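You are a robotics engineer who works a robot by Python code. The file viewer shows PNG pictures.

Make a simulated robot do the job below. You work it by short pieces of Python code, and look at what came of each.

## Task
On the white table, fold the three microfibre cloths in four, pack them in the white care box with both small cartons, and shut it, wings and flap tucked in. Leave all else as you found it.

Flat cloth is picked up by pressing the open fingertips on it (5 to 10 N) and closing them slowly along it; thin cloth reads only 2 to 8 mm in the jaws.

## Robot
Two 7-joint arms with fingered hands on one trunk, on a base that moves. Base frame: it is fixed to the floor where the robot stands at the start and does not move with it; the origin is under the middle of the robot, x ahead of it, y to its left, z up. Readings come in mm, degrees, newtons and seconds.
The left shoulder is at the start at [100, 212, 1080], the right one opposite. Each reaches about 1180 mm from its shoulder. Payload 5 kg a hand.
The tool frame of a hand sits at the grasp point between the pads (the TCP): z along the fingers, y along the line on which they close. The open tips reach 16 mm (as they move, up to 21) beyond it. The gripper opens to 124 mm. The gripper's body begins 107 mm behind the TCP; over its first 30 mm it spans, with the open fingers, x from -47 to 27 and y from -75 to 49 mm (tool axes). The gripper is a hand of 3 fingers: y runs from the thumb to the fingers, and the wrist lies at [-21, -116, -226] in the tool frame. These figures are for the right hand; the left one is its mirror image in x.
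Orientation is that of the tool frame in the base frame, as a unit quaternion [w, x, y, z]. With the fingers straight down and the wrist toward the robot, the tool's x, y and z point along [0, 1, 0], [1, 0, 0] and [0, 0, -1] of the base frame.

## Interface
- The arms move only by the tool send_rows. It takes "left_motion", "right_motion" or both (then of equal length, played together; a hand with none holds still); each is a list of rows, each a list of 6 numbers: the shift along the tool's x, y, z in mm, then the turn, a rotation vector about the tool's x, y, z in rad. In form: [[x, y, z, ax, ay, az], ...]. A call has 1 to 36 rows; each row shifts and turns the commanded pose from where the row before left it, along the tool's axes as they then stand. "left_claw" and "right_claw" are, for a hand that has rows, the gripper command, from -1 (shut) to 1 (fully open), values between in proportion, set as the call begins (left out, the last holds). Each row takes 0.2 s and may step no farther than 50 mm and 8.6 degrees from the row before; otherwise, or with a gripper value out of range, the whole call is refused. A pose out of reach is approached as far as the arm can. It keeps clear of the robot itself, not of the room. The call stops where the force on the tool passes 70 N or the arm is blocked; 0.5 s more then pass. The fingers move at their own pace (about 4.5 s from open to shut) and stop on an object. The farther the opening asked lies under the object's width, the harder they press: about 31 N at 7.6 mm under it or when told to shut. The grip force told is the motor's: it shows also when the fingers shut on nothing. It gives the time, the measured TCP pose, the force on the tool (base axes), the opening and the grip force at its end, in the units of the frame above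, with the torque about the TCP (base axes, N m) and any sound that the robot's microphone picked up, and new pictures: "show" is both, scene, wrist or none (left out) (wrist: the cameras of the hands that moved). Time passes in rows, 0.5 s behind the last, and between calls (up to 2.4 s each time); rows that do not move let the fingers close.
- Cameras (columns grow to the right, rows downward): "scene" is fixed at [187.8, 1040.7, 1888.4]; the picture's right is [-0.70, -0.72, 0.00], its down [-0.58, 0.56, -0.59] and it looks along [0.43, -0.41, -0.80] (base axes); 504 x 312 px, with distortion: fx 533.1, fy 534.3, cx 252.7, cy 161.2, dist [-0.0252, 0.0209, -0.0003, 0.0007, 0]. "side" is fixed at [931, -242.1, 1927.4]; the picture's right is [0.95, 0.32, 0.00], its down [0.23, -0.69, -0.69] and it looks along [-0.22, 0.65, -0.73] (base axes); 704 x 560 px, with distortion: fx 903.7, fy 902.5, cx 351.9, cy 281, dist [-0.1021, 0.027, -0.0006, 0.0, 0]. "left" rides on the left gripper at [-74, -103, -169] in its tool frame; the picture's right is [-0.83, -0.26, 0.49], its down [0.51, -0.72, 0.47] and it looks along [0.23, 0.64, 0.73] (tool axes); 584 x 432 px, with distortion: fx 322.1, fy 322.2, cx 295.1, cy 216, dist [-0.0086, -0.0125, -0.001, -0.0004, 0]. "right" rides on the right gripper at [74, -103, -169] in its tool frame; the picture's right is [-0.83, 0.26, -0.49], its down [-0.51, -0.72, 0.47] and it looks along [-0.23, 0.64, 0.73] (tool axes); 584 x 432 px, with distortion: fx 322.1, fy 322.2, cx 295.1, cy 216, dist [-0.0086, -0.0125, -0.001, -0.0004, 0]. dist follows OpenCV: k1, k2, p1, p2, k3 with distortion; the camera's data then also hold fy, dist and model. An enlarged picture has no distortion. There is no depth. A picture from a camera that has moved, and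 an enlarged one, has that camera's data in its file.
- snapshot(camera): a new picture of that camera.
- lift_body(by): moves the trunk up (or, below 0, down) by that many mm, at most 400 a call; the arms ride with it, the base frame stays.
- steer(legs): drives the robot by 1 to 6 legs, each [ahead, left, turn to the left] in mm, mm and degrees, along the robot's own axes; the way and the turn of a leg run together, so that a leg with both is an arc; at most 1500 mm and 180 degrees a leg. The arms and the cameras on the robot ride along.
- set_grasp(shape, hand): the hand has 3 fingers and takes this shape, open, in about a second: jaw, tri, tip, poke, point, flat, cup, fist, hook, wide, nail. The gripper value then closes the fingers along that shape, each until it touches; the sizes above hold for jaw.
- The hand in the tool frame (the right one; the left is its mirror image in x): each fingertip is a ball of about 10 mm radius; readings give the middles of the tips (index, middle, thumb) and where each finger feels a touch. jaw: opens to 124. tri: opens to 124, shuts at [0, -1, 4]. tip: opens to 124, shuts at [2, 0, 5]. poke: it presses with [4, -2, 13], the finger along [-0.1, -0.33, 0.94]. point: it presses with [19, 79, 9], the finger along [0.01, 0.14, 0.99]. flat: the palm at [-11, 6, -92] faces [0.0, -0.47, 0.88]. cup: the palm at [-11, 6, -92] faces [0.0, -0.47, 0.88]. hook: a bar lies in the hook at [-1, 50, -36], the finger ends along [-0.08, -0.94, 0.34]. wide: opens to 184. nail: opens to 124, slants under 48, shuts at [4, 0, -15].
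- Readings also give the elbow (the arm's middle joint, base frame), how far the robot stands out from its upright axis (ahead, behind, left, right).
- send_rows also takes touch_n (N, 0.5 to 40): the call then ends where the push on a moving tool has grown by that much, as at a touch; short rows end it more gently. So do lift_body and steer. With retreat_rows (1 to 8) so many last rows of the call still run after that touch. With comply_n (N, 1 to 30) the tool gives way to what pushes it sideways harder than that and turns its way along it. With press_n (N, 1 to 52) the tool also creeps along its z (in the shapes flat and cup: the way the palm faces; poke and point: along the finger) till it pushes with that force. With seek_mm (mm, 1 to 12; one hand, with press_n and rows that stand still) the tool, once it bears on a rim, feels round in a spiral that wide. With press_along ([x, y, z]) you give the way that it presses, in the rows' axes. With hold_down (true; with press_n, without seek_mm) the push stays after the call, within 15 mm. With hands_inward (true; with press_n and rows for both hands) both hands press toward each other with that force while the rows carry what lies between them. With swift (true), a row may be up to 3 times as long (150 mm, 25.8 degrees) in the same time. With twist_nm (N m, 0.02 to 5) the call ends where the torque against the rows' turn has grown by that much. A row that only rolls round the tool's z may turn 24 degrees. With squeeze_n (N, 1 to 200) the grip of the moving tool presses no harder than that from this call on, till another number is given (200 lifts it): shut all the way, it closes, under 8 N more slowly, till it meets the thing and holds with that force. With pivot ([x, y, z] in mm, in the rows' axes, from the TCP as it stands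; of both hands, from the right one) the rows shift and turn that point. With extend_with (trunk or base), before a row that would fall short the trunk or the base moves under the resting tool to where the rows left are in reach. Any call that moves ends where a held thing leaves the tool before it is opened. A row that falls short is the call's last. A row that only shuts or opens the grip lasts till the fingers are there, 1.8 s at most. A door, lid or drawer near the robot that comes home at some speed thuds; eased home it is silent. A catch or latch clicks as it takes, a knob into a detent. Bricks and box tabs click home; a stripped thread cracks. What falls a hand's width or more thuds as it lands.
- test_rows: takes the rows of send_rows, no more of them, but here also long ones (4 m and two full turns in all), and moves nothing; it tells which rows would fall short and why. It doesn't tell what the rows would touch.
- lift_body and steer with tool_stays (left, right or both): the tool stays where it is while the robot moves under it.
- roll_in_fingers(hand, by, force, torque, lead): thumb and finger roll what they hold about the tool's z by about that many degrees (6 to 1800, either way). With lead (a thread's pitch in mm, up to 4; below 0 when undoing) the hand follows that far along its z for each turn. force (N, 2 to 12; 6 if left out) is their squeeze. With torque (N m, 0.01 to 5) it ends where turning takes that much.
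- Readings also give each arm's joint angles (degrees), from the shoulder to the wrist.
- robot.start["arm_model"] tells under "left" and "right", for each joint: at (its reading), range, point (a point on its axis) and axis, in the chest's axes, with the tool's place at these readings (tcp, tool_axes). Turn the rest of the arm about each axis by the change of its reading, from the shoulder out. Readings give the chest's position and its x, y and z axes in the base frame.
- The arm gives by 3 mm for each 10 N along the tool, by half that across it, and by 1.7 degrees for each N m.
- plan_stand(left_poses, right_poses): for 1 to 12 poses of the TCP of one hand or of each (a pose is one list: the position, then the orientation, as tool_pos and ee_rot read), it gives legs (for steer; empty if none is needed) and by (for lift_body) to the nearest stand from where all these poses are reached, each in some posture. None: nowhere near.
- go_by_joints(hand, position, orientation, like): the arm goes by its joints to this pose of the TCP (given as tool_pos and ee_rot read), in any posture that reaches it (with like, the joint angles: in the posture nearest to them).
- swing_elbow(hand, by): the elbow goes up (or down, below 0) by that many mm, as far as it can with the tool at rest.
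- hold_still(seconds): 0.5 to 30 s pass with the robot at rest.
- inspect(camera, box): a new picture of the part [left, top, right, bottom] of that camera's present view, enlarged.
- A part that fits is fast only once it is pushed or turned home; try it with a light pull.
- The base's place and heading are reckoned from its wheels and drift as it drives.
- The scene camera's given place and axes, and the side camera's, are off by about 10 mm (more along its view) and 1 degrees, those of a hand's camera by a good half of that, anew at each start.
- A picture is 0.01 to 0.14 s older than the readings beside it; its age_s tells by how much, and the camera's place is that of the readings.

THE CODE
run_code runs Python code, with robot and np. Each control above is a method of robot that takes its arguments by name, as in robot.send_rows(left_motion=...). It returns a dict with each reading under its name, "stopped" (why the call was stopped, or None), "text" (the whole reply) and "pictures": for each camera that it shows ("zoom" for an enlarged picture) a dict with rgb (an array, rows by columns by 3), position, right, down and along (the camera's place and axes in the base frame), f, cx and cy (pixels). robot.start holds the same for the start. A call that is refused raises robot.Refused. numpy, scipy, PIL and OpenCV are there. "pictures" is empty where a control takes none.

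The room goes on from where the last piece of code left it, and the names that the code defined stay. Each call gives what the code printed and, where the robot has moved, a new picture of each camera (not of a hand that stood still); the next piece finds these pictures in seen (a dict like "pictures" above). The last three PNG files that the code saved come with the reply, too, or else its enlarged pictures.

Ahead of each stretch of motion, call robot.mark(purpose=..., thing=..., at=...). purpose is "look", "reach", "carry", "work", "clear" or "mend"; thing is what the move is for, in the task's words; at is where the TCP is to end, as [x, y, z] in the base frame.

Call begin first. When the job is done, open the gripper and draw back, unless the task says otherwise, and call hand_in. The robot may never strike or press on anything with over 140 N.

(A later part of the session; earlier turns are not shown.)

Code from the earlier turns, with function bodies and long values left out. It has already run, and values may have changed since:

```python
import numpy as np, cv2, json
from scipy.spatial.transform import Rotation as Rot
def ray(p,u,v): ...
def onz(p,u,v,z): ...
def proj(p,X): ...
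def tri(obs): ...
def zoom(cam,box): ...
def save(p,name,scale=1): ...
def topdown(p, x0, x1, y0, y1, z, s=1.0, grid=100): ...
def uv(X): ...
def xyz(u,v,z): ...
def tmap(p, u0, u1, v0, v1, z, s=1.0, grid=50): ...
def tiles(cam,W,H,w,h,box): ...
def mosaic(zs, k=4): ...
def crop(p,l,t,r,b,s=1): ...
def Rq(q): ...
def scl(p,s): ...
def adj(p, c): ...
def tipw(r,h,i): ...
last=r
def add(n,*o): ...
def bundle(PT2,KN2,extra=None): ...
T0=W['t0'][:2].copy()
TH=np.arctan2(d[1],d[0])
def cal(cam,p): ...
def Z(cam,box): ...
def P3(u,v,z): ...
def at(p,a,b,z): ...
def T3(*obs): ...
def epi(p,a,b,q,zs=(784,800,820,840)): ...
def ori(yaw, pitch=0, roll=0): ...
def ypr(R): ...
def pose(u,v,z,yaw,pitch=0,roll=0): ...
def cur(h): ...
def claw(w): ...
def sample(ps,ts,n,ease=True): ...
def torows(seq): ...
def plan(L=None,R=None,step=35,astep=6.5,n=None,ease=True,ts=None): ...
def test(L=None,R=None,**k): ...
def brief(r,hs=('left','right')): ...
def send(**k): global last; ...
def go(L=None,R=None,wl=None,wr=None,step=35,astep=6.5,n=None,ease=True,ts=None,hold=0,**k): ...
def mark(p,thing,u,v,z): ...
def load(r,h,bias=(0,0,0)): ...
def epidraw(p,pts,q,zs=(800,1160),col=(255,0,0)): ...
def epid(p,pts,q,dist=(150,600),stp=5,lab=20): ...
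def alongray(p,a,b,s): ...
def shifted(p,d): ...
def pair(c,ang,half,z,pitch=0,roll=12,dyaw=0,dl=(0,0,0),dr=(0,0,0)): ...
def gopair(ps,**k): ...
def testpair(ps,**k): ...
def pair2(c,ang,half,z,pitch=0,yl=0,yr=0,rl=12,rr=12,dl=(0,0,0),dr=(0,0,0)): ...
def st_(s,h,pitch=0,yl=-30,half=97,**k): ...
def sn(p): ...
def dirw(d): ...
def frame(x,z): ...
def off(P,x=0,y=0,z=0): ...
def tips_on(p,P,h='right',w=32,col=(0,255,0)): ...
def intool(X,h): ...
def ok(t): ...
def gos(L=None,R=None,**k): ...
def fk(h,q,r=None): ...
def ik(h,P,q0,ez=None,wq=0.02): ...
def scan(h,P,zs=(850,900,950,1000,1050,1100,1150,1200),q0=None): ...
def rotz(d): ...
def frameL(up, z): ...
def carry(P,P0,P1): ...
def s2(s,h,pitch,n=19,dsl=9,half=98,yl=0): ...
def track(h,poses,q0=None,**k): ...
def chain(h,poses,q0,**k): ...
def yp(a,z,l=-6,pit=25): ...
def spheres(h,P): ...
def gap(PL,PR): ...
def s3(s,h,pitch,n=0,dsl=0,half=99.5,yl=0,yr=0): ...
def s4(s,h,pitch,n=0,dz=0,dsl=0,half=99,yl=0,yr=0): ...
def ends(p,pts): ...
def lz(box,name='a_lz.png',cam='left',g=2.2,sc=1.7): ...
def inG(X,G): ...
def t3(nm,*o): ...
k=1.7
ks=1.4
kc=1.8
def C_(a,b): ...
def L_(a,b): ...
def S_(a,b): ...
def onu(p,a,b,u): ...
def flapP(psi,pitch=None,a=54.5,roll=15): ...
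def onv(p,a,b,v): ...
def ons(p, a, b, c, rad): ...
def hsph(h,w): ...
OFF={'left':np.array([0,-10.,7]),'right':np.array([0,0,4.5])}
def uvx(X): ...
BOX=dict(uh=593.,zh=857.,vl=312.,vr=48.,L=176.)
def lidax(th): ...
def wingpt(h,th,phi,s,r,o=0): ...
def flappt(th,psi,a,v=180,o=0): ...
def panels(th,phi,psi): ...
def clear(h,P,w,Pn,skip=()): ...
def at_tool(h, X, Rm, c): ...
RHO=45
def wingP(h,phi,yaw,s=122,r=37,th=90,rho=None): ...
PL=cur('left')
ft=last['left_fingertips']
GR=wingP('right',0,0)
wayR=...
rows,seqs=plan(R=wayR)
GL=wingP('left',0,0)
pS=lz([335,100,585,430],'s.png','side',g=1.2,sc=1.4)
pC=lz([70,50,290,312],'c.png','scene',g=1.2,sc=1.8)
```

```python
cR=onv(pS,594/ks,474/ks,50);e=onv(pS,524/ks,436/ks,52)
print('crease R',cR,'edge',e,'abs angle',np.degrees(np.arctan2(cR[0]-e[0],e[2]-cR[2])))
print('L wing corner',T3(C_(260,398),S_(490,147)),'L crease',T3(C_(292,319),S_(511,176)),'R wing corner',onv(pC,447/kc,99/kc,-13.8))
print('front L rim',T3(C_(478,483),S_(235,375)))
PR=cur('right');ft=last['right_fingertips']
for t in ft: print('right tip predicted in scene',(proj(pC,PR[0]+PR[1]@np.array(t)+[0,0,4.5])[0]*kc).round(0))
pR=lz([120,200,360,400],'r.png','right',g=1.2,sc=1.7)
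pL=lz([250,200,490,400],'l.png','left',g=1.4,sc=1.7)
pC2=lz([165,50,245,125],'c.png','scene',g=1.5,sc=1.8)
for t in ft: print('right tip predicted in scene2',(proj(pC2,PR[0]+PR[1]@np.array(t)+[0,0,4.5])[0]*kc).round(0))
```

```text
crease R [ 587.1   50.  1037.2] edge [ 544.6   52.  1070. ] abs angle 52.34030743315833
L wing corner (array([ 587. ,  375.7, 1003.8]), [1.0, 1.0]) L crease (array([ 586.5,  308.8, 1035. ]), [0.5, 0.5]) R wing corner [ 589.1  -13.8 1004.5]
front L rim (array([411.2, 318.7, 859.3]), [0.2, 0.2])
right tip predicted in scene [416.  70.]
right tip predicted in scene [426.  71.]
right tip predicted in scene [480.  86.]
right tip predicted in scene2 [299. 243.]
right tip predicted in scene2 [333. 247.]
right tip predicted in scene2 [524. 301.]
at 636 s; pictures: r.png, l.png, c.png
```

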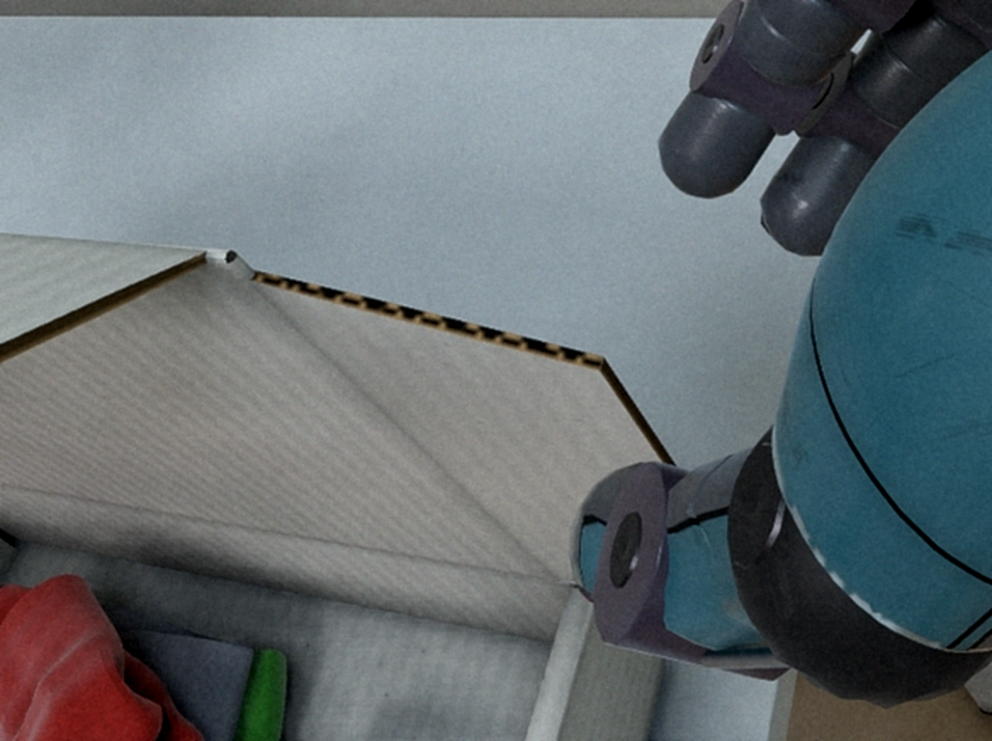

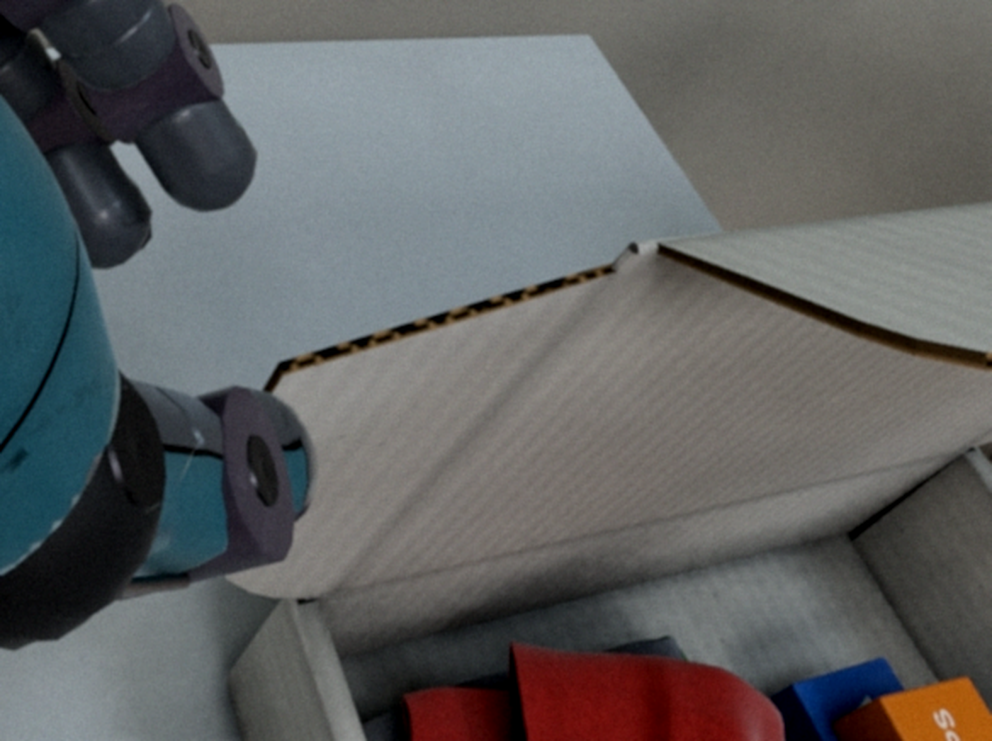

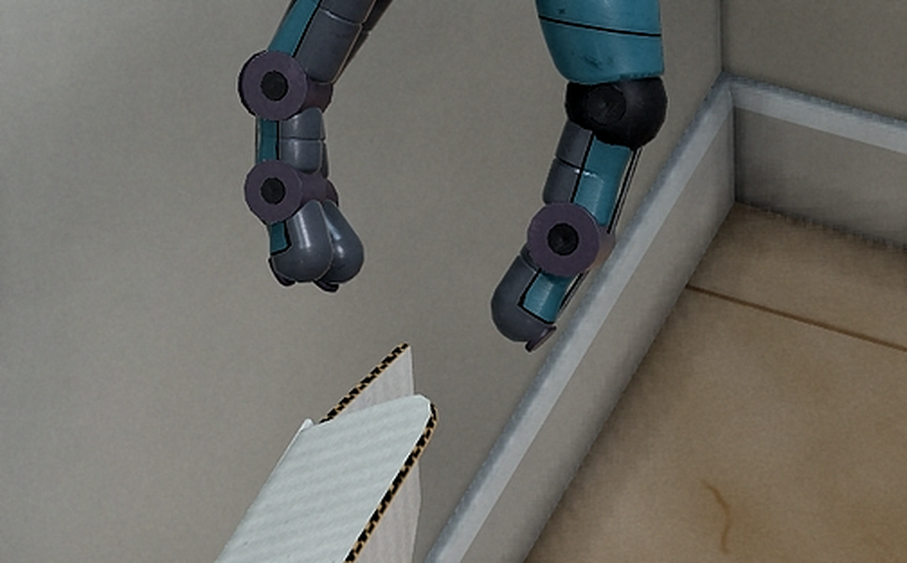

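```python
print('R wing corner in right cam',onu(pR,603/k,360/k,588),'L',onu(pL,281/k,365/k,588))
CMD={h:cur(h) for h in('left','right')}
_cur=cur
def mv(L=None,R=None,**kw):
    # like gos, but counted from the commanded pose (the measured one gives under load)
    global cur
    cur=lambda h:CMD[h]
    try: r=gos(L,R,**kw)
    finally: cur=_cur
    if r is not None:
        for h,w in(('left',L),('right',R)):
            if w is not None: CMD[h]=_cur(h) if r['stopped'] else w[-1]
    return r
def rep():
    for h in('left','right'):
        F=np.array(last[h+'_wrist_force']);c,s=np.cos(TH),np.sin(TH)
        print(h,'F uvz',np.round([c*F[0]+s*F[1],-s*F[0]+c*F[1],F[2]],1),'T',last[h+'_ft_torque'],'dev',(uvx(_cur(h)[0])-uvx(CMD[h][0])).round(1),'tips',last[h+'_fingertips'],'touch',last.get(h+'_touch'))
OFF['right']=np.array([-1,1.,3])
def wingP(h,phi,yaw,s=122,r=37,th=88,rho=45):
    sg=1 if h=='left' else -1
    return at_tool(h,wingpt(h,th,phi,s,r),ori(sg*yaw,0,-sg*rho),[0,0,4.5])
BOX['vl']=312.5;BOX['vr']=49.
GL=wingP('left',0,0,r=39);GR=wingP('right',0,0,r=39)
mark('reach','care box wings',*uv(GR[0]))
mv(L=[GL],R=[GR],step=14,wl=18,wr=18)
r=send(left_motion=[[0.]*6]*5,right_motion=[[0.]*6]*5,left_claw=-1,right_claw=-1,squeeze_n=14)
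rep()
pR=lz([120,200,360,400],'r.png','right',g=1.2,sc=1.7)
pL=lz([230,200,470,400],'l.png','left',g=1.4,sc=1.7)
```

```text
R wing corner in right cam [ 588.   -14.1 1005.3] L [ 588.   389.6 1009.3]
6 rows: every row is in reach
left fingertips at the last pose, as now bent (base frame): [[764.0, 872.0, 978.0], [758.0, 887.0, 961.0], [710.0, 856.0, 974.0]]
right fingertips at the last pose, as now bent (base frame): [[909.0, 562.0, 982.0], [916.0, 546.0, 964.0], [846.0, 527.0, 976.0]]
t 637.5 stopped None
left uvz [589.9 366.8 976.1] ypr [  0.1   0.3 -45.1] F [0.2, -0.9, -0.4] w 19.4 g 0.0 elb [  37.  600. 1165.] q [114, 40, -91, 63, 129, -40, 7]
right uvz [589.5   6.1 978.7] ypr [-0.2  0.  44.9] F [0.5, 0.0, 0.2] w 18.3 g 0.1 elb [ 163. -469. 1221.] q [125, 54, -107, 93, 79, -22, 74]
  > left joints allow a turn about the tool's z of: [60.0, -110.0]
  > right joints allow a turn about the tool's z of: [160.0, -10.0]
t 639.7 stopped None
left uvz [590.3 366.7 975.6] ypr [  0.1   0.3 -45.1] F [0.6, -1.4, -0.5] w 0.0 g 14.2 elb [  37.  600. 1164.] q [114, 40, -90, 63, 129, -40, 7]
right uvz [589.8   6.4 978.6] ypr [-0.2  0.  44.9] F [0.1, 1.2, 0.3] w 0.0 g 14.2 elb [ 163. -469. 1221.] q [125, 54, -107, 93, 79, -22, 74]
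  > left_mean force: [0.28, -0.97, -0.44]
  > left_touch: [[-7.6, 1.1, 5.2], [15.0, 1.0, 5.7], [0.9, -1.5, 2.8]]
  > right_mean force: [0.53, 0.3, 0.26]
  > right_touch: [[8.4, 0.7, 4.5], [-15.1, 0.9, 4.8], [0.5, -1.2, 3.2]]
  > left joints allow a turn about the tool's z of: [60.0, -110.0]
  > right joints allow a turn about the tool's z of: [160.0, -10.0]
left F uvz [-0.  -1.5 -0.5] T [0.07, -0.06, 0.11] dev [ 0.6  0.  -1. ] tips [[-7.9, 7.8, 5.1], [14.1, 8.1, 4.6], [-0.2, -9.6, 3.0]] touch [[-7.6, 1.1, 5.2], [15.0, 1.0, 5.7], [0.9, -1.5, 2.8]]
right F uvz [0.6 1.1 0.3] T [-0.05, -0.05, 0.07] dev [ 0.1  0.5 -0.5] tips [[8.0, 8.0, 5.1], [-15.8, 9.1, 5.9], [0.0, -9.9, 2.6]] touch [[8.4, 0.7, 4.5], [-15.1, 0.9, 4.8], [0.5, -1.2, 3.2]]
at 640 s; pictures: scene, right, left, side, r.png, l.png
```

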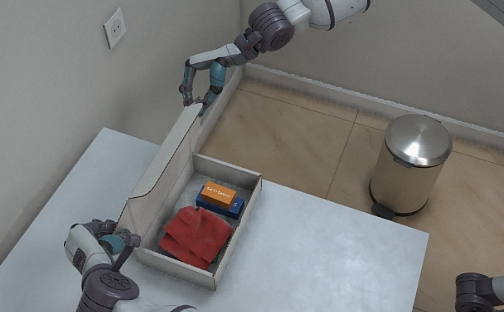

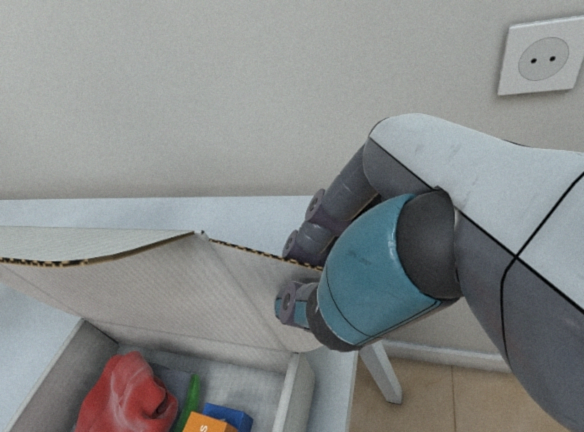

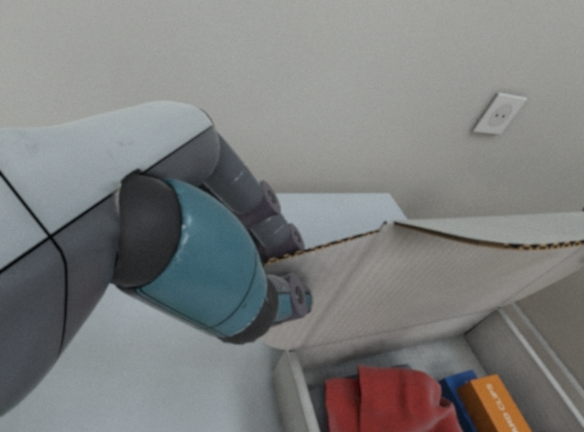

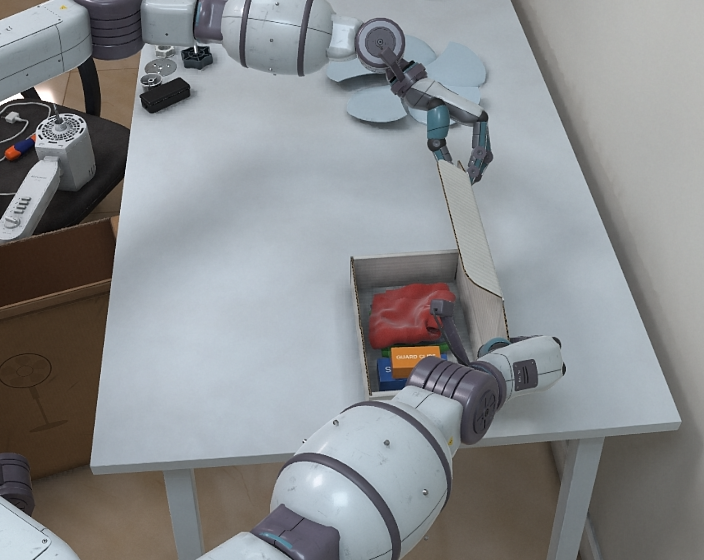

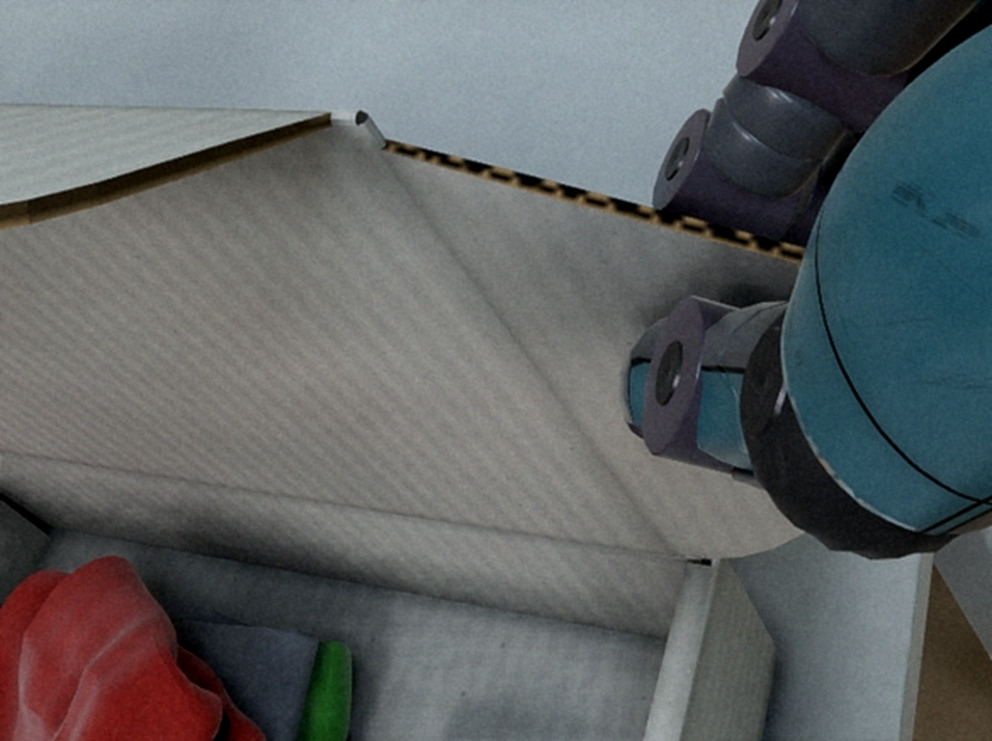

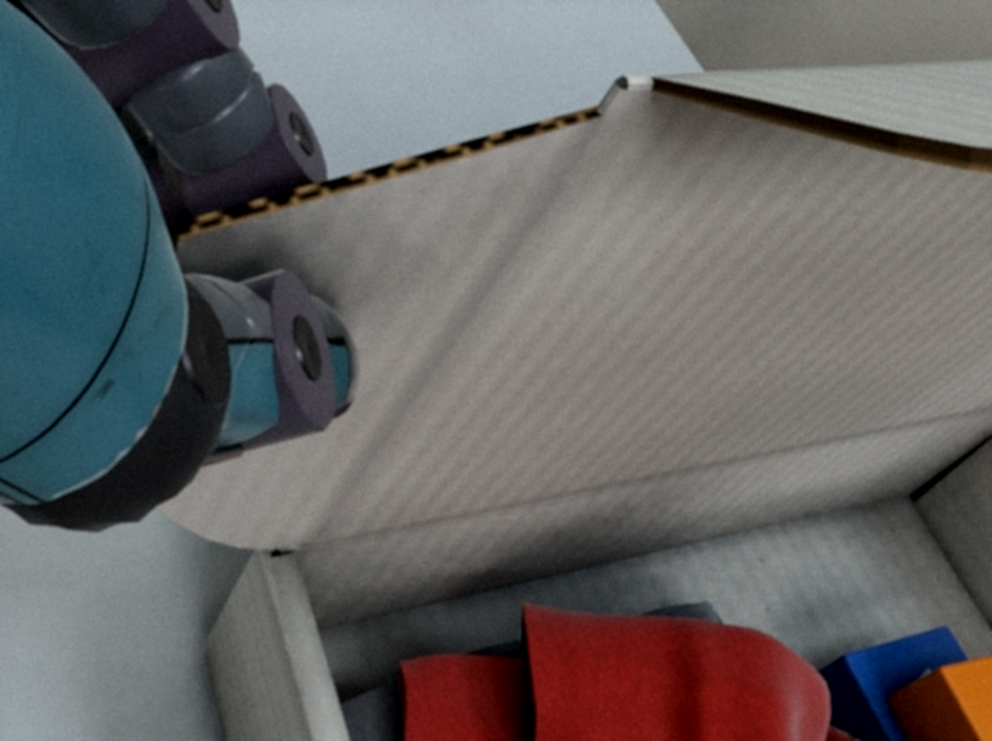

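```python
seq=[(8,15),(20,31),(34,44),(46,54)]
mark('work','care box wings',*uv(wingP('right',46,54,120,39)[0]))
mv(L=[wingP('left',p,y,120.5,38.5) for p,y in seq],R=[wingP('right',p,y,120.5,38.5) for p,y in seq],astep=5)
rep()
pS=lz([335,100,585,430],'s.png','side',g=1.2,sc=1.4)
pC=lz([70,50,290,312],'c.png','scene',g=1.2,sc=1.8)
```

```text
15 rows: every row is in reach
left fingertips at the last pose, as now bent (base frame): [[724.0, 850.0, 976.0], [708.0, 854.0, 960.0], [713.0, 834.0, 972.0]]
right fingertips at the last pose, as now bent (base frame): [[860.0, 543.0, 979.0], [852.0, 529.0, 962.0], [841.0, 546.0, 974.0]]
t 643.5 stopped None
left uvz [559.1 353.9 975.9] ypr [ 53.5   0.4 -45.4] F [-1.8, 0.9, 3.3] w 0.0 g 14.2 elb [  10.  623. 1239.] q [127, 44, -111, 99, 34, -50, 142]
right uvz [559.7  18.1 977.9] ypr [-54.1   0.2  45.4] F [1.1, -2.3, 2.4] w 0.9 g 14.2 elb [ 207. -406. 1174.] q [116, 45, -95, 110, 28, -84, 153]
  > left_touch: [[-7.2, 0.5, 3.5], [16.6, 2.4, 4.1], [-0.8, -1.9, 3.5]]
  > right_touch: [[8.7, -0.9, 2.8], [-16.8, 2.4, 4.9], [1.0, -1.7, 4.9]]
  > left joints allow a turn about the tool's z of: [360.0, -90.0]
  > right joints allow a turn about the tool's z of: [60.0, -360.0]
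left F uvz [-1.3  1.6  3.3] T [0.15, -0.12, -0.02] dev [-0.4  0.8  1.8] tips [[-8.8, 7.7, 4.0], [16.1, 10.7, 5.4], [-0.2, -9.6, 3.0]] touch [[-7.2, 0.5, 3.5], [16.6, 2.4, 4.1], [-0.8, -1.9, 3.5]]
right F uvz [ 0.1 -2.5  2.4] T [-0.01, -0.1, 0.07] dev [ 0.1 -1.3  1.3] tips [[8.9, 7.1, 4.1], [-16.1, 9.3, 5.1], [0.0, -9.9, 2.6]] touch [[8.7, -0.9, 2.8], [-16.8, 2.4, 4.9], [1.0, -1.7, 4.9]]
at 643 s; pictures: scene, right, left, side, s.png, c.png
```

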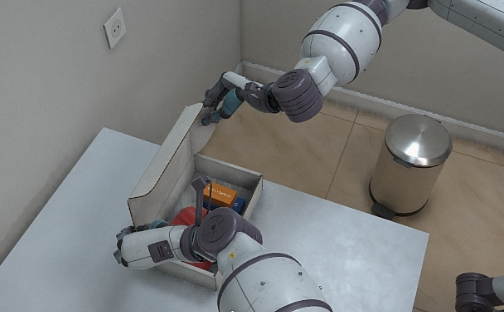

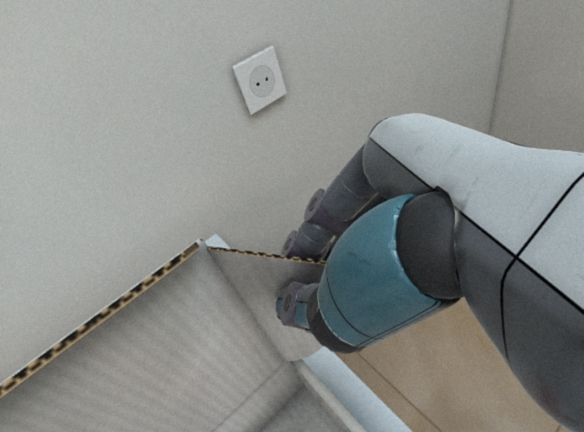

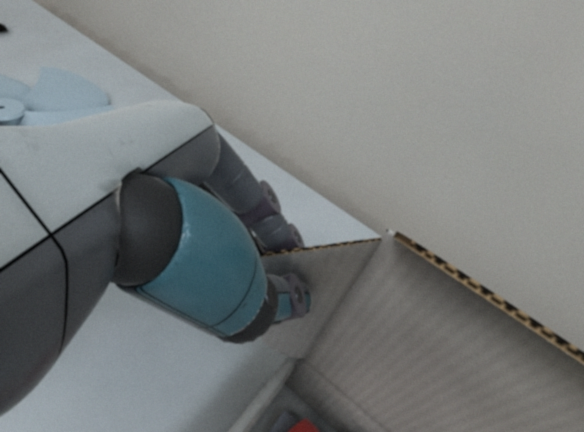

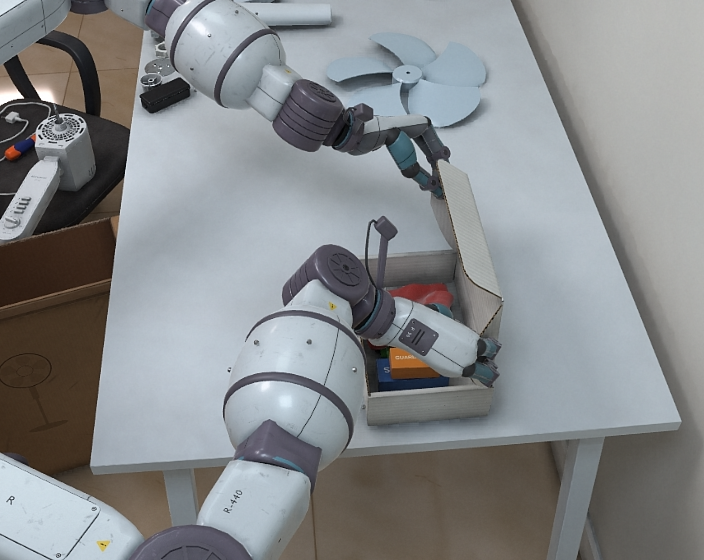

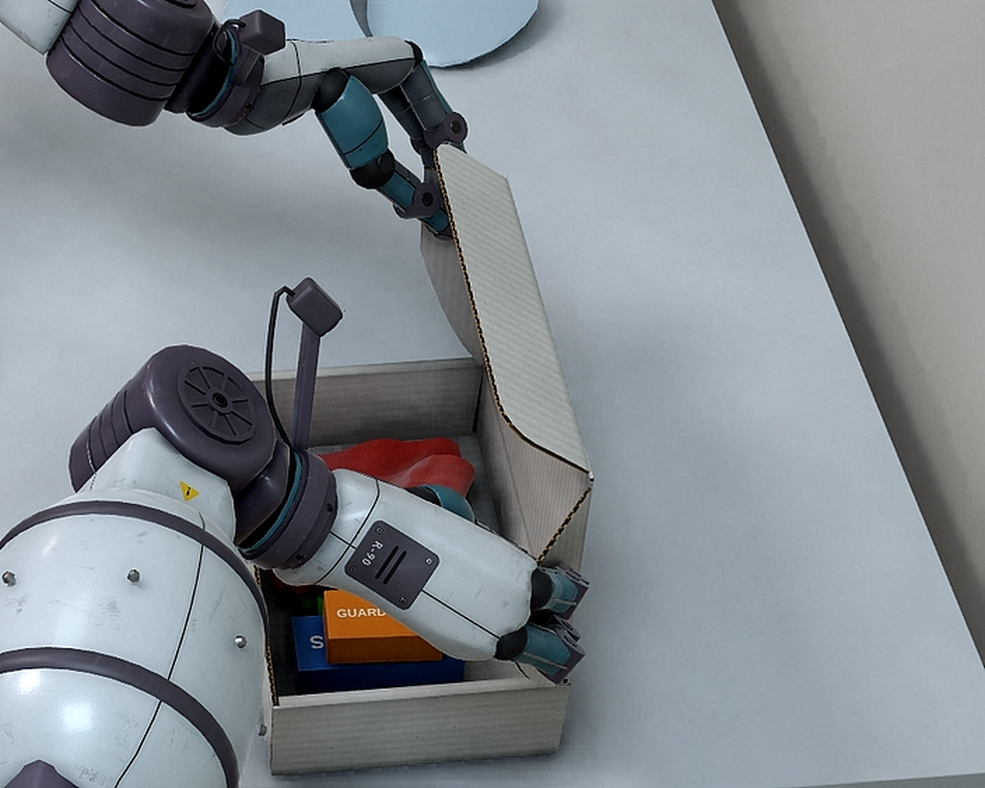

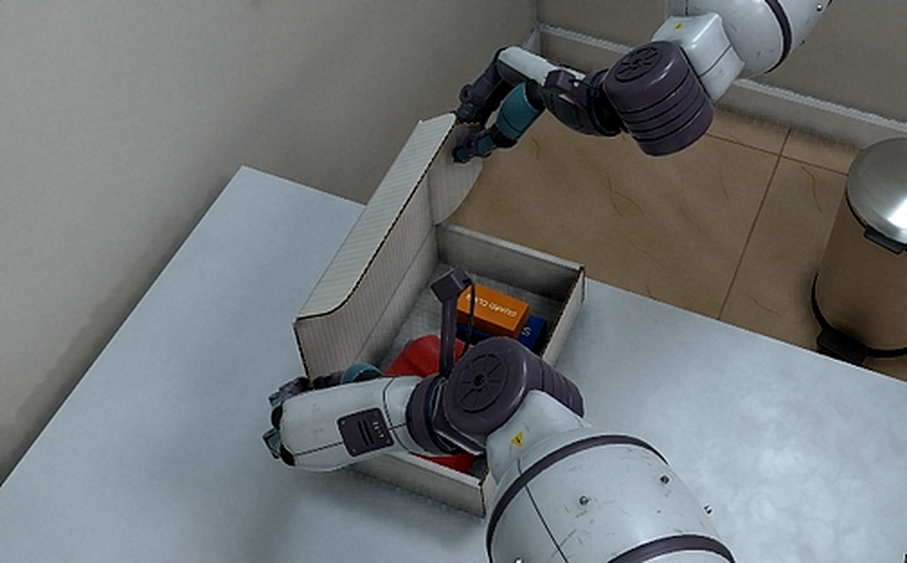

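```python
print('hinge',onv(pS,569/ks,682/ks,37),'front rim',at(pS,272/ks,697/ks,857),at(pC,585/kc,264/kc,857),at(pC,482/kc,485/kc,857))
print('crease',onv(pS,590/ks,474/ks,50),T3(C_(294,321),S_(508,177)))
BOX['uh']=590.
def idxP(h,phi,yaw,w,s=126.5,r=33,th=88.5,rho=45,o=10):
    sg=1 if h=='left' else -1
    return at_tool(h,wingpt(h,th,phi,s,r,o),ori(sg*yaw,0,-sg*rho),[-9*sg,w/2+9,5])
seq=[(60,62),(74,68)]
A={h:[wingP(h,p,y,120.5,38.5,88.5) for p,y in seq] for h in('left','right')}
B={h:[idxP(h,p,68,w,r=r_) for p,w,r_ in((84,10,34.5),(95,21,36.5),(106,30,38.5),(117,30,40.5))] for h in('left','right')}
for h in A:
    for P in A[h]+B[h]: print(h,uv(P[0]).round(1))
print(gap(B['left'][-1],B['right'][-1]))
mark('work','care box wings',*uv(B['right'][-1][0]))
r=mv(L=A['left'],R=A['right'],n=5,ease=False)
rep()
if r and not r['stopped']:
    mv(L=B['left'],R=B['right'],n=8,ease=False,ts=[0,.25,.5,.75,1],wl=30,wr=30)
    rep()
pS=lz([335,100,585,430],'s.png','side',g=1.2,sc=1.4)
pC=lz([70,50,290,312],'c.png','scene',g=1.2,sc=1.8)
```

```text
hinge [591.6  37.  860.6] front rim [409.5  44.1 857. ] [409.7  33.  857. ] [407.1 318.2 857. ]
crease [ 584.8   50.  1037.4] (array([ 584.6,  309.3, 1033.7]), [0.7, 0.7])
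left [551.7 345.2 974.3]
left [547.9 336.3 974.2]
left [540.  328.8 974.3]
left [534.  316.9 974.2]
left [529.8 305.  974.1]
left [528.9 296.5 974.1]
right [551.7  27.3 976.8]
right [547.9  36.2 976.7]
right [540.   43.7 976.8]
right [534.   55.6 976.7]
right [529.8  67.5 976.6]
right [528.9  76.  976.6]
-13.770695862581476
5 rows: every row is in reach
left fingertips at the last pose, as now bent (base frame): [[717.0, 832.0, 977.0], [701.0, 834.0, 959.0], [712.0, 814.0, 972.0]]
right fingertips at the last pose, as now bent (base frame): [[842.0, 552.0, 980.0], [832.0, 538.0, 962.0], [825.0, 559.0, 974.0]]
t 644.8 stopped None
left uvz [547.4 337.9 975.4] ypr [ 67.7   0.3 -45.2] F [-2.3, 3.0, 1.6] w 0.0 g 14.0 elb [  39.  599. 1234.] q [126, 40, -109, 102, 33, -69, 153]
right uvz [547.7  34.1 977.7] ypr [-68.5  -0.   45.3] F [1.9, -3.9, 1.4] w 0.6 g 13.9 elb [ 234. -349. 1166.] q [115, 38, -94, 107, 30, -100, 163]
  > left_touch: [[-8.1, 1.7, 4.9], [16.4, 1.3, 5.2], [-0.6, -1.6, 3.9]]
  > right_touch: [[9.1, 1.2, 4.9], [-16.0, 1.3, 2.9], [0.4, -1.7, 2.6]]
  > left joints allow a turn about the tool's z of: [100.0, -80.0]
  > right joints allow a turn about the tool's z of: [30.0, -360.0]
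left F uvz [-0.9  3.7  1.6] T [0.1, -0.14, 0.02] dev [-0.5  1.6  1.2] tips [[-8.2, 7.7, 4.9], [16.7, 7.6, 5.1], [-0.2, -9.6, 3.0]] touch [[-8.1, 1.7, 4.9], [16.4, 1.3, 5.2], [-0.6, -1.6, 3.9]]
right F uvz [ 0.2 -4.3  1.4] T [0.03, -0.06, 0.01] dev [-0.1 -2.1  1. ] tips [[9.0, 8.3, 5.5], [-16.7, 8.2, 3.9], [0.0, -9.9, 2.6]] touch [[9.1, 1.2, 4.9], [-16.0, 1.3, 2.9], [0.4, -1.7, 2.6]]
8 rows: every row is in reach
left fingertips at the last pose, as now bent (base frame): [[717.0, 788.0, 976.0], [700.0, 788.0, 959.0], [710.0, 770.0, 972.0]]
right fingertips at the last pose, as now bent (base frame): [[810.0, 580.0, 979.0], [797.0, 567.0, 962.0], [791.0, 587.0, 975.0]]
t 646.9 stopped None
left uvz [529.6 297.9 973.5] ypr [ 67.9   0.2 -45. ] F [-1.9, 3.7, -0.1] w 32.2 g 0.0 elb [  52.  586. 1234.] q [126, 38, -108, 105, 33, -73, 156]
right uvz [529.5  74.4 976.5] ypr [-68.7  -0.   45.2] F [2.2, -4.2, -0.1] w 31.6 g 0.1 elb [ 246. -316. 1162.] q [114, 34, -93, 107, 30, -103, 165]
  > left_touch: [[-12.1, 21.6, 9.6], -, -]
  > right_touch: [[13.1, 22.9, 11.7], -, -]
  > left joints allow a turn about the tool's z of: [100.0, -70.0]
  > right joints allow a turn about the tool's z of: [30.0, -360.0]
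left F uvz [-0.2  4.2 -0.1] T [0.05, -0.06, 0.14] dev [ 0.7  1.5 -0.6] tips [[-8.4, 27.0, 5.1], [15.1, 25.2, 5.0], [0.3, -25.9, 3.1]] touch [[-12.1, 21.6, 9.6], None, None]
right F uvz [ 0.3 -4.7 -0.1] T [0.0, 0.04, -0.1] dev [ 0.6 -1.7 -0.1] tips [[8.4, 26.8, 5.0], [-14.8, 24.9, 5.3], [-0.2, -25.9, 2.8]] touch [[13.1, 22.9, 11.7], None, None]
at 647 s; pictures: scene, right, left, side, s.png, c.png
```

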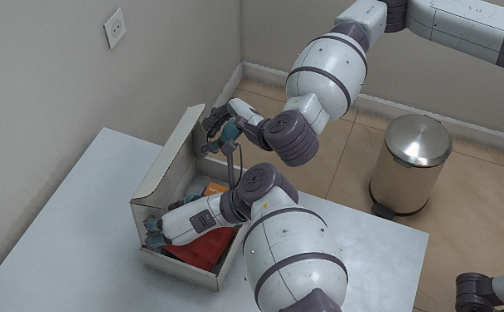

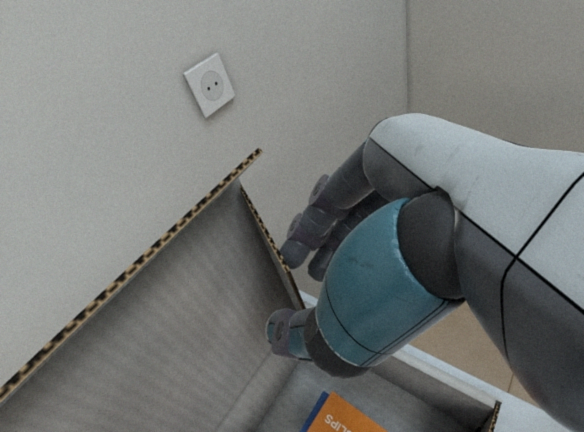

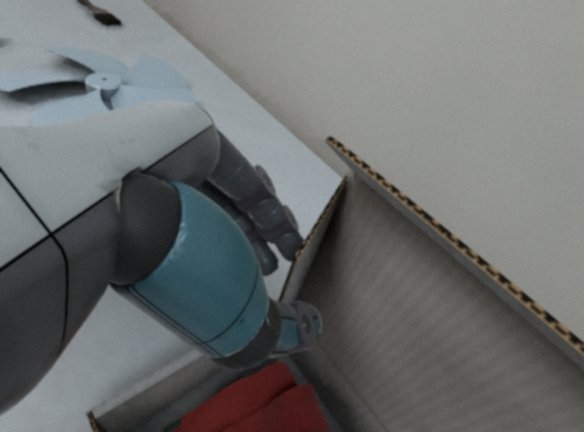

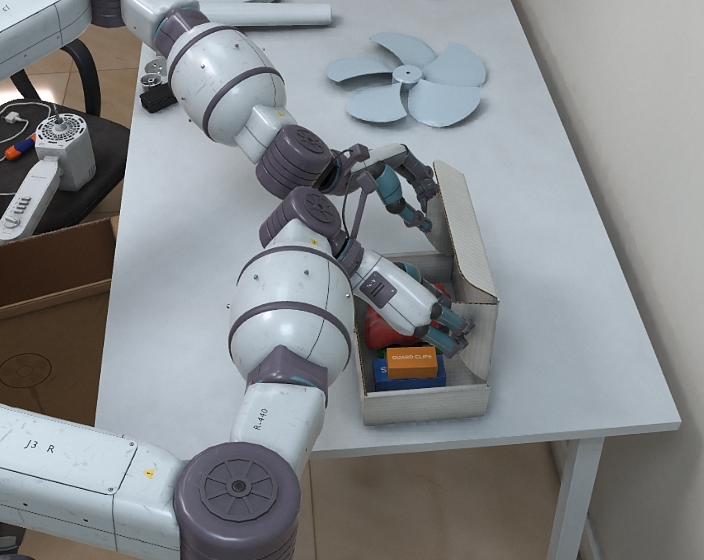

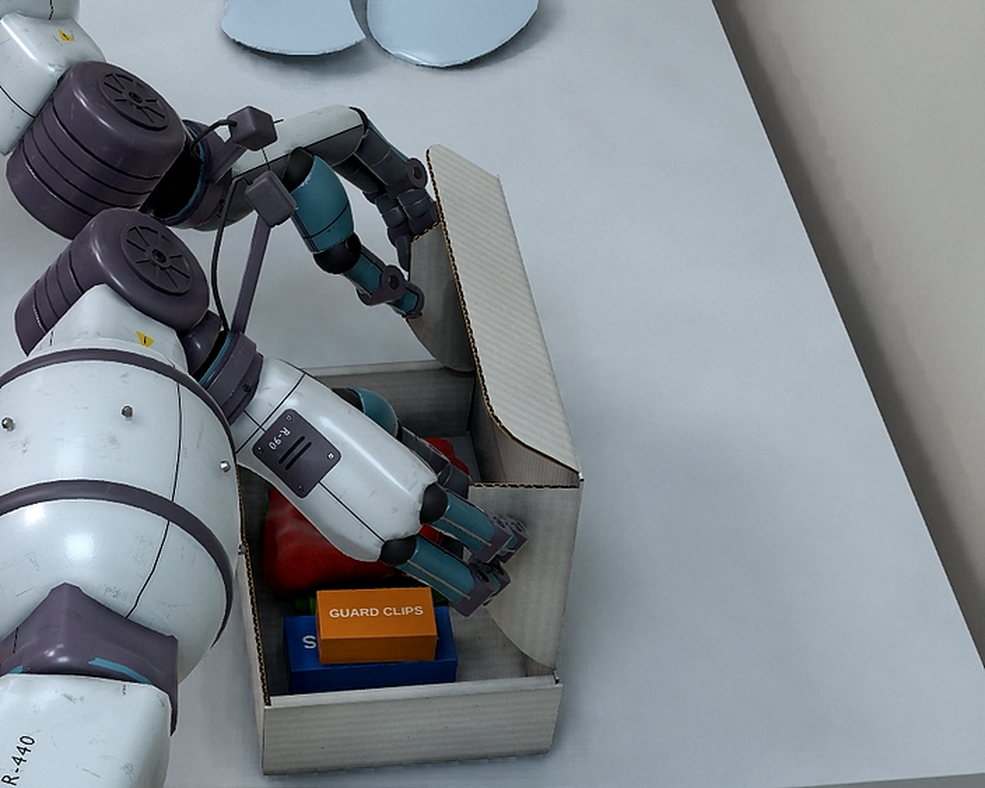

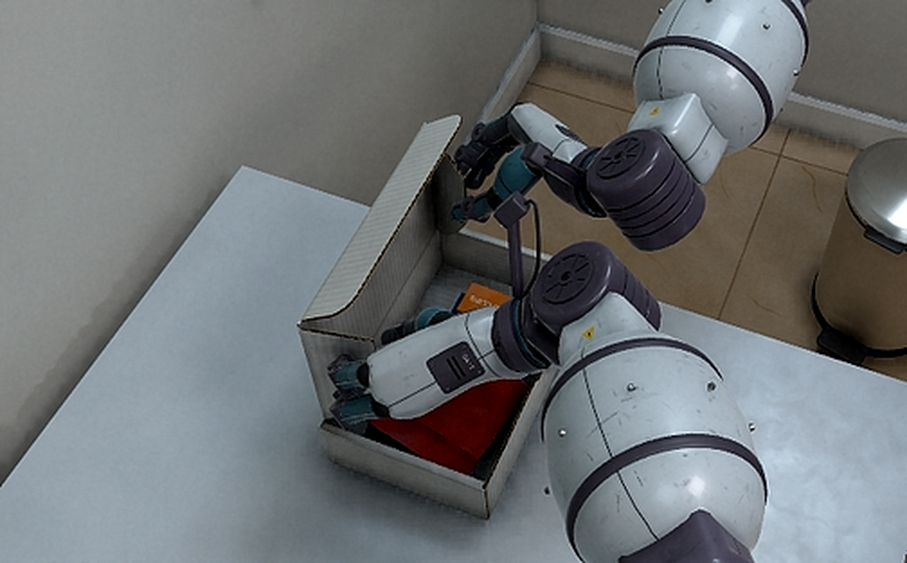

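```python
print('rims',at(pS,265/ks,707/ks,857),at(pS,560/ks,684/ks,857),at(pC,486/kc,488/kc,857),at(pC,321/kc,428/kc,857))
cR=onv(pS,580/ks,476/ks,50);print('crease',cR,T3(C_(298,324),S_(499,177)))
print('R wing corner',at(pS,468/ks,486/ks,1003),'L',at(pS,410/ks,240/ks,1003))
BOX['uh']=587.
vhat=np.array([-np.sin(TH),np.cos(TH),0])
def lidR(th): return Rot.from_rotvec(-vhat*np.radians(90-th)).as_matrix()
def lidpt(h,th,s,n_,vo):
    d,n=lidax(th);sg=1 if h=='left' else -1
    return np.array([BOX['uh'],(BOX['vl'] if sg>0 else BOX['vr'])+sg*vo,BOX['zh']])+s*d+n_*n
def thP(h,th,s,n_,vo,yaw,rho,w=36,thh=None):
    # thumb tip at lid coordinates (s,n,v_out)
    sg=1 if h=='left' else -1
    return at_tool(h,lidpt(h,th,s,n_,vo),lidR(th if thh is None else thh)@ori(sg*yaw,0,-sg*rho),[0,-w/2-11,4])
def lidco(h,th,P,c):
    d,n=lidax(th);X=uvx(P[0]+P[1]@np.array(c,float))+OFF[h]-lidpt(h,th,0,0,0);return np.round([X@d,X@n,X[1]*(1 if h=='left' else -1)],1)
TH0=88
RG={h:[idxP(h,85,60,34,r=36),idxP(h,55,45,36,r=34),thP(h,TH0,128,82,22,20,49),thP(h,TH0,132,78,62,-2,54),thP(h,TH0,135,30,58,-20,60)] for h in('left','right')}
rows,seqs=plan(L=RG['left'],R=RG['right'])
P55,P80=panels(TH0,55,50),panels(TH0,80,50)
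for h in('left',):
    for P in seqs[h]:
        a,b=clear(h,P,36,P55),clear(h,P,36,P80);print(uv(P[0]).round(0),a['wing'],b['wing'],a['lid'],a['flap'])
for h in('left','right'):
    sg=1 if h=='left' else -1
    q=np.array(last[h+'_joint angles'],float)
    for P in seqs[h][1:]: q,e,el=ik(h,P,q)
    print(h,np.round(q),e,el)
    for th in(88,75,60,45,30,20):
        P=thP(h,th,135,40.5,2,-20,60);q,e,el=ik(h,P,q)
        print(th,np.round(q).astype(int).tolist(),round(e,1),el.round(0),lidco(h,th,P,[-9*sg,28,5]),lidco(h,th,P,[16*sg,28,5]),'wrist',uvx(P[0]+P[1]@hsph(h,0)[-2][1]).round(0),clear(h,P,36,panels(th,100,50)))
```

```text
rims [404.5  37.1 857. ] [586.7  38.5 857. ] [402.2 319.6 857. ] [582.2 322.  857. ]
crease [ 579.3   50.  1036.3] (array([ 579.5,  310.6, 1033.3]), [0.3, 0.3])
R wing corner [ 523.6   77.  1003. ] L [ 521.1  289.2 1003. ]
[530. 298. 974.] (0, 'idxm') (-9, 'idxd') (23, 'idxtip') (40, 'idxk')
[529. 300. 974.] (-1, 'idxd') (-7, 'midtip') (23, 'idxtip') (42, 'idxk')
[528. 307. 974.] (-6, 'idxd') (-9, 'midtip') (23, 'idxtip') (44, 'palm')
[527. 316. 974.] (-12, 'idxd') (-6, 'idxtip') (25, 'idxtip') (48, 'palm')
[530. 325. 974.] (-9, 'idxtip') (2, 'idxtip') (23, 'idxtip') (50, 'palm')
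[534. 334. 974.] (-5, 'idxtip') (9, 'idxtip') (23, 'idxtip') (50, 'idxtip')
[537. 340. 975.] (0, 'idxtip') (7, 'thtip') (23, 'idxtip') (51, 'idxtip')
[536. 345. 975.] (2, 'idxtip') (3, 'thtip') (24, 'idxtip') (50, 'idxtip')
[533. 349. 977.] (2, 'idxtip') (3, 'thtip') (26, 'idxtip') (51, 'idxtip')
[530. 354. 978.] (2, 'idxtip') (8, 'thtip') (29, 'idxtip') (51, 'idxtip')
[528. 359. 980.] (2, 'idxtip') (14, 'thtip') (32, 'idxtip') (51, 'idxtip')
[528. 366. 981.] (6, 'idxtip') (19, 'thtip') (35, 'idxtip') (53, 'idxtip')
[530. 375. 982.] (12, 'idxtip') (28, 'thtip') (39, 'idxtip') (56, 'idxtip')
[533. 384. 983.] (18, 'idxtip') (36, 'idxtip') (44, 'idxtip') (59, 'idxtip')
[535. 389. 984.] (21, 'idxtip') (38, 'idxtip') (46, 'idxtip') (60, 'idxtip')
[545. 389. 986.] (23, 'idxtip') (36, 'idxtip') (40, 'idxtip') (55, 'idxtip')
[559. 385. 987.] (18, 'thtip') (33, 'idxtip') (33, 'idxtip') (48, 'idxtip')
[571. 380. 988.] (16, 'thtip') (29, 'idxtip') (29, 'idxtip') (44, 'idxtip')
[579. 377. 988.] (18, 'thtip') (28, 'idxtip') (28, 'idxtip') (43, 'idxtip')
[582. 376. 988.] (19, 'thtip') (28, 'idxtip') (28, 'idxtip') (43, 'idxtip')
left [ 122.   20. -144.   27.   31.   77.  144.] 0.0025944022142922974 [ 132.4  479.  1196. ]
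88 [128, 22, -144, 43, 31, 66, 141] 0.0 [ 122.  494. 1244.] [142.3 -11.2 -22.5] [120.6 -15.5 -10.8] wrist [ 529.  553. 1081.] {'lid': (0, 'idxtip'), 'flap': (24, 'idxd'), 'wing': (-2, 'thtip'), 'walls': (110, 'midtip'), 'table': (184, 'midtip')}
75 [131, 30, -139, 58, 32, 56, 122] 0.0 [  83.  548. 1259.] [142.3 -11.2 -22.5] [120.6 -15.5 -10.8] wrist [ 479.  553. 1062.] {'lid': (0, 'idxtip'), 'flap': (24, 'idxd'), 'wing': (-2, 'thtip'), 'walls': (108, 'thtip'), 'table': (183, 'thtip')}
60 [128, 38, -131, 69, 34, 50, 102] 0.0 [  41.  596. 1237.] [142.3 -11.2 -22.5] [120.6 -15.5 -10.8] wrist [ 428.  553. 1027.] {'lid': (0, 'idxtip'), 'flap': (24, 'idxd'), 'wing': (-2, 'thtip'), 'walls': (85, 'thtip'), 'table': (160, 'thtip')}
45 [121, 44, -123, 75, 36, 49, 81] 0.0 [   9.  626. 1195.] [142.3 -11.2 -22.5] [120.6 -15.5 -10.8] wrist [388. 553. 980.] {'lid': (0, 'idxtip'), 'flap': (24, 'idxd'), 'wing': (-2, 'thtip'), 'walls': (55, 'thtip'), 'table': (130, 'thtip')}
30 [113, 47, -116, 76, 38, 53, 62] 0.0 [ -10.  636. 1148.] [142.3 -11.2 -22.5] [120.6 -15.5 -10.8] wrist [362. 553. 924.] {'lid': (0, 'idxtip'), 'flap': (24, 'idxd'), 'wing': (-2, 'thtip'), 'walls': (21, 'thtip'), 'table': (80, 'wrist')}
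20 [108, 46, -112, 74, 39, 58, 50] 0.0 [ -14.  633. 1117.] [142.3 -11.2 -22.5] [120.6 -15.5 -10.8] wrist [353. 553. 883.] {'lid': (0, 'idxtip'), 'flap': (24, 'idxd'), 'wing': (-2, 'thtip'), 'walls': (-3, 'thtip'), 'table': (40, 'wrist')}
right [100.  53. -73.  78. 132. -39.   7.] 0.0004963220648162366 [ 158.2 -460.  1104.6]
88 [102, 50, -76, 81, 129, -34, 13] 0.0 [ 173. -442. 1108.] [142.3 -11.2 -22.5] [120.6 -15.5 -10.8] wrist [ 529. -181. 1084.] {'lid': (0, 'idxtip'), 'flap': (24, 'idxd'), 'wing': (-2, 'thtip'), 'walls': (110, 'midtip'), 'table': (184, 'midtip')}
75 [96, 54, -73, 90, 125, -23, 4] 0.0 [ 146. -470. 1092.] [142.3 -11.2 -22.5] [120.6 -15.5 -10.8] wrist [ 479. -181. 1065.] {'lid': (0, 'idxtip'), 'flap': (24, 'idxd'), 'wing': (-2, 'thtip'), 'walls': (108, 'thtip'), 'table': (183, 'thtip')}
60 [86, 56, -65, 98, 123, -15, -11] 0.0 [ 112. -490. 1052.] [142.3 -11.2 -22.5] [120.6 -15.5 -10.8] wrist [ 428. -181. 1029.] {'lid': (0, 'idxtip'), 'flap': (24, 'idxd'), 'wing': (-2, 'thtip'), 'walls': (85, 'thtip'), 'table': (160, 'thtip')}
45 [67, 53, -46, 102, 123, -13, -32] 0.0 [  67. -485.  974.] [142.3 -11.2 -22.5] [120.6 -15.5 -10.8] wrist [ 388. -181.  982.] {'lid': (0, 'idxtip'), 'flap': (24, 'idxd'), 'wing': (-2, 'thtip'), 'walls': (55, 'thtip'), 'table': (130, 'thtip')}
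30 [50, 43, -27, 102, 125, -20, -58] 0.0 [   8. -441.  876.] [142.3 -11.2 -22.5] [120.6 -15.5 -10.8] wrist [ 362. -181.  926.] {'lid': (0, 'idxtip'), 'flap': (24, 'idxd'), 'wing': (-2, 'thtip'), 'walls': (21, 'thtip'), 'table': (80, 'wrist')}
20 [44, 34, -18, 100, 126, -28, -76] 0.0 [ -28. -396.  824.] [142.3 -11.2 -22.5] [120.6 -15.5 -10.8] wrist [ 353. -181.  886.] {'lid': (0, 'idxtip'), 'flap': (24, 'idxd'), 'wing': (-2, 'thtip'), 'walls': (-3, 'thtip'), 'table': (40, 'wrist')}
at 647 s; pictures: none, as the robot has not moved
```

```python
def tlong(L=None,R=None):
    kw={}
    for h,w in(('left',L),('right',R)):
        if w is not None: kw[h+'_motion']=torows([CMD[h]]+list(w))
    t=robot.test_rows(**kw);print(t['text'][:900]);return t
def thArc(h,phi,r=41.5,th=TH0,s=135,**kw):
    p=np.radians(phi);return thP(h,th,s,r*np.sin(p)-10*np.cos(p),r*np.cos(p)+10*np.sin(p),-20,60,**kw)
PUSH={h:[thArc(h,60),thArc(h,80),thP(h,TH0,135,40.5,1,-20,60)] for h in RG}
LOW={h:[thP(h,th,133,40.5,1,-20,60) for th in(78,68,58,48,38,28,23)] for h in RG}
tlong(L=RG['left']+PUSH['left']+LOW['left'],R=RG['right']+PUSH['right']+LOW['right'])
```

```text
every row is in reach
left fingertips at the last pose, as now bent (base frame): [[644.0, 759.0, 912.0], [659.0, 777.0, 909.0], [624.0, 775.0, 869.0]]
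right fingertips at the last pose, as now bent (base frame): [[737.0, 546.0, 914.0], [762.0, 545.0, 912.0], [737.0, 521.0, 872.0]]
at 647 s; pictures: scene, side
```

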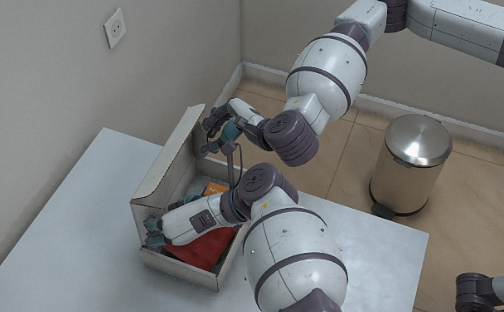

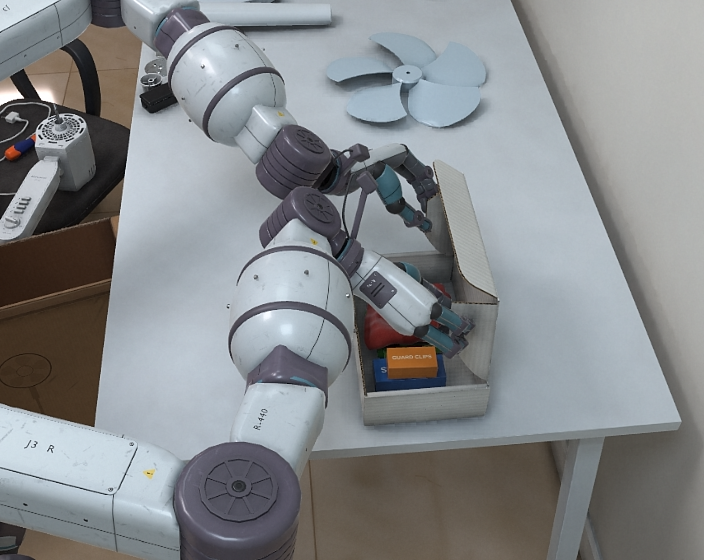

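```python
BOX['uh']=585.5
RG={h:[idxP(h,85,60,34,r=37),idxP(h,55,45,36,r=35),thP(h,TH0,128,84,22,20,49),thP(h,TH0,132,78,62,-2,54),thP(h,TH0,135,30,54,-20,60)] for h in('left','right')}
mark('reach','care box lid and wings',*uv(RG['right'][-1][0]))
mv(L=RG['left'],R=RG['right'],wl=36,wr=36)
rep()
pS=lz([335,100,585,430],'s.png','side',g=1.2,sc=1.4)
pC=lz([70,50,290,312],'c.png','scene',g=1.2,sc=1.8)
```

```text
19 rows: every row is in reach
left fingertips at the last pose, as now bent (base frame): [[748.0, 863.0, 993.0], [749.0, 875.0, 973.0], [699.0, 866.0, 986.0]]
right fingertips at the last pose, as now bent (base frame): [[884.0, 552.0, 997.0], [895.0, 545.0, 976.0], [854.0, 514.0, 988.0]]
t 652.7 stopped None
left uvz [579.7 372.  987.8] ypr [-20.    1.7 -59.1] F [0.0, -0.9, -0.5] w 36.5 g 0.1 elb [ 122.  495. 1188.] q [120, 23, -128, 29, 14, 74, 147]
right uvz [580.1   0.8 990.2] ypr [19.8  2.  59.5] F [0.4, 0.2, -0.1] w 36.5 g 0.0 elb [ 196. -406. 1305.] q [140, 43, -143, 78, 34, 34, 134]
  > left joints allow a turn about the tool's z of: [10.0, -20.0]
  > right joints allow a turn about the tool's z of: [20.0, -90.0]
left F uvz [-0.4 -0.8 -0.5] T [-0.02, -0.01, 0.07] dev [-0.4  0.1 -0.6] tips [[-8.1, 28.0, 4.7], [14.8, 28.5, 5.1], [-0.2, -28.8, 3.1]] touch None
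right F uvz [ 0.4  0.  -0.1] T [-0.03, -0.05, 0.11] dev [-0.   0.1 -0.7] tips [[8.0, 26.7, 4.7], [-15.1, 27.5, 4.6], [0.5, -29.6, 2.8]] touch None
at 653 s; pictures: scene, right, left, side, s.png, c.png
```

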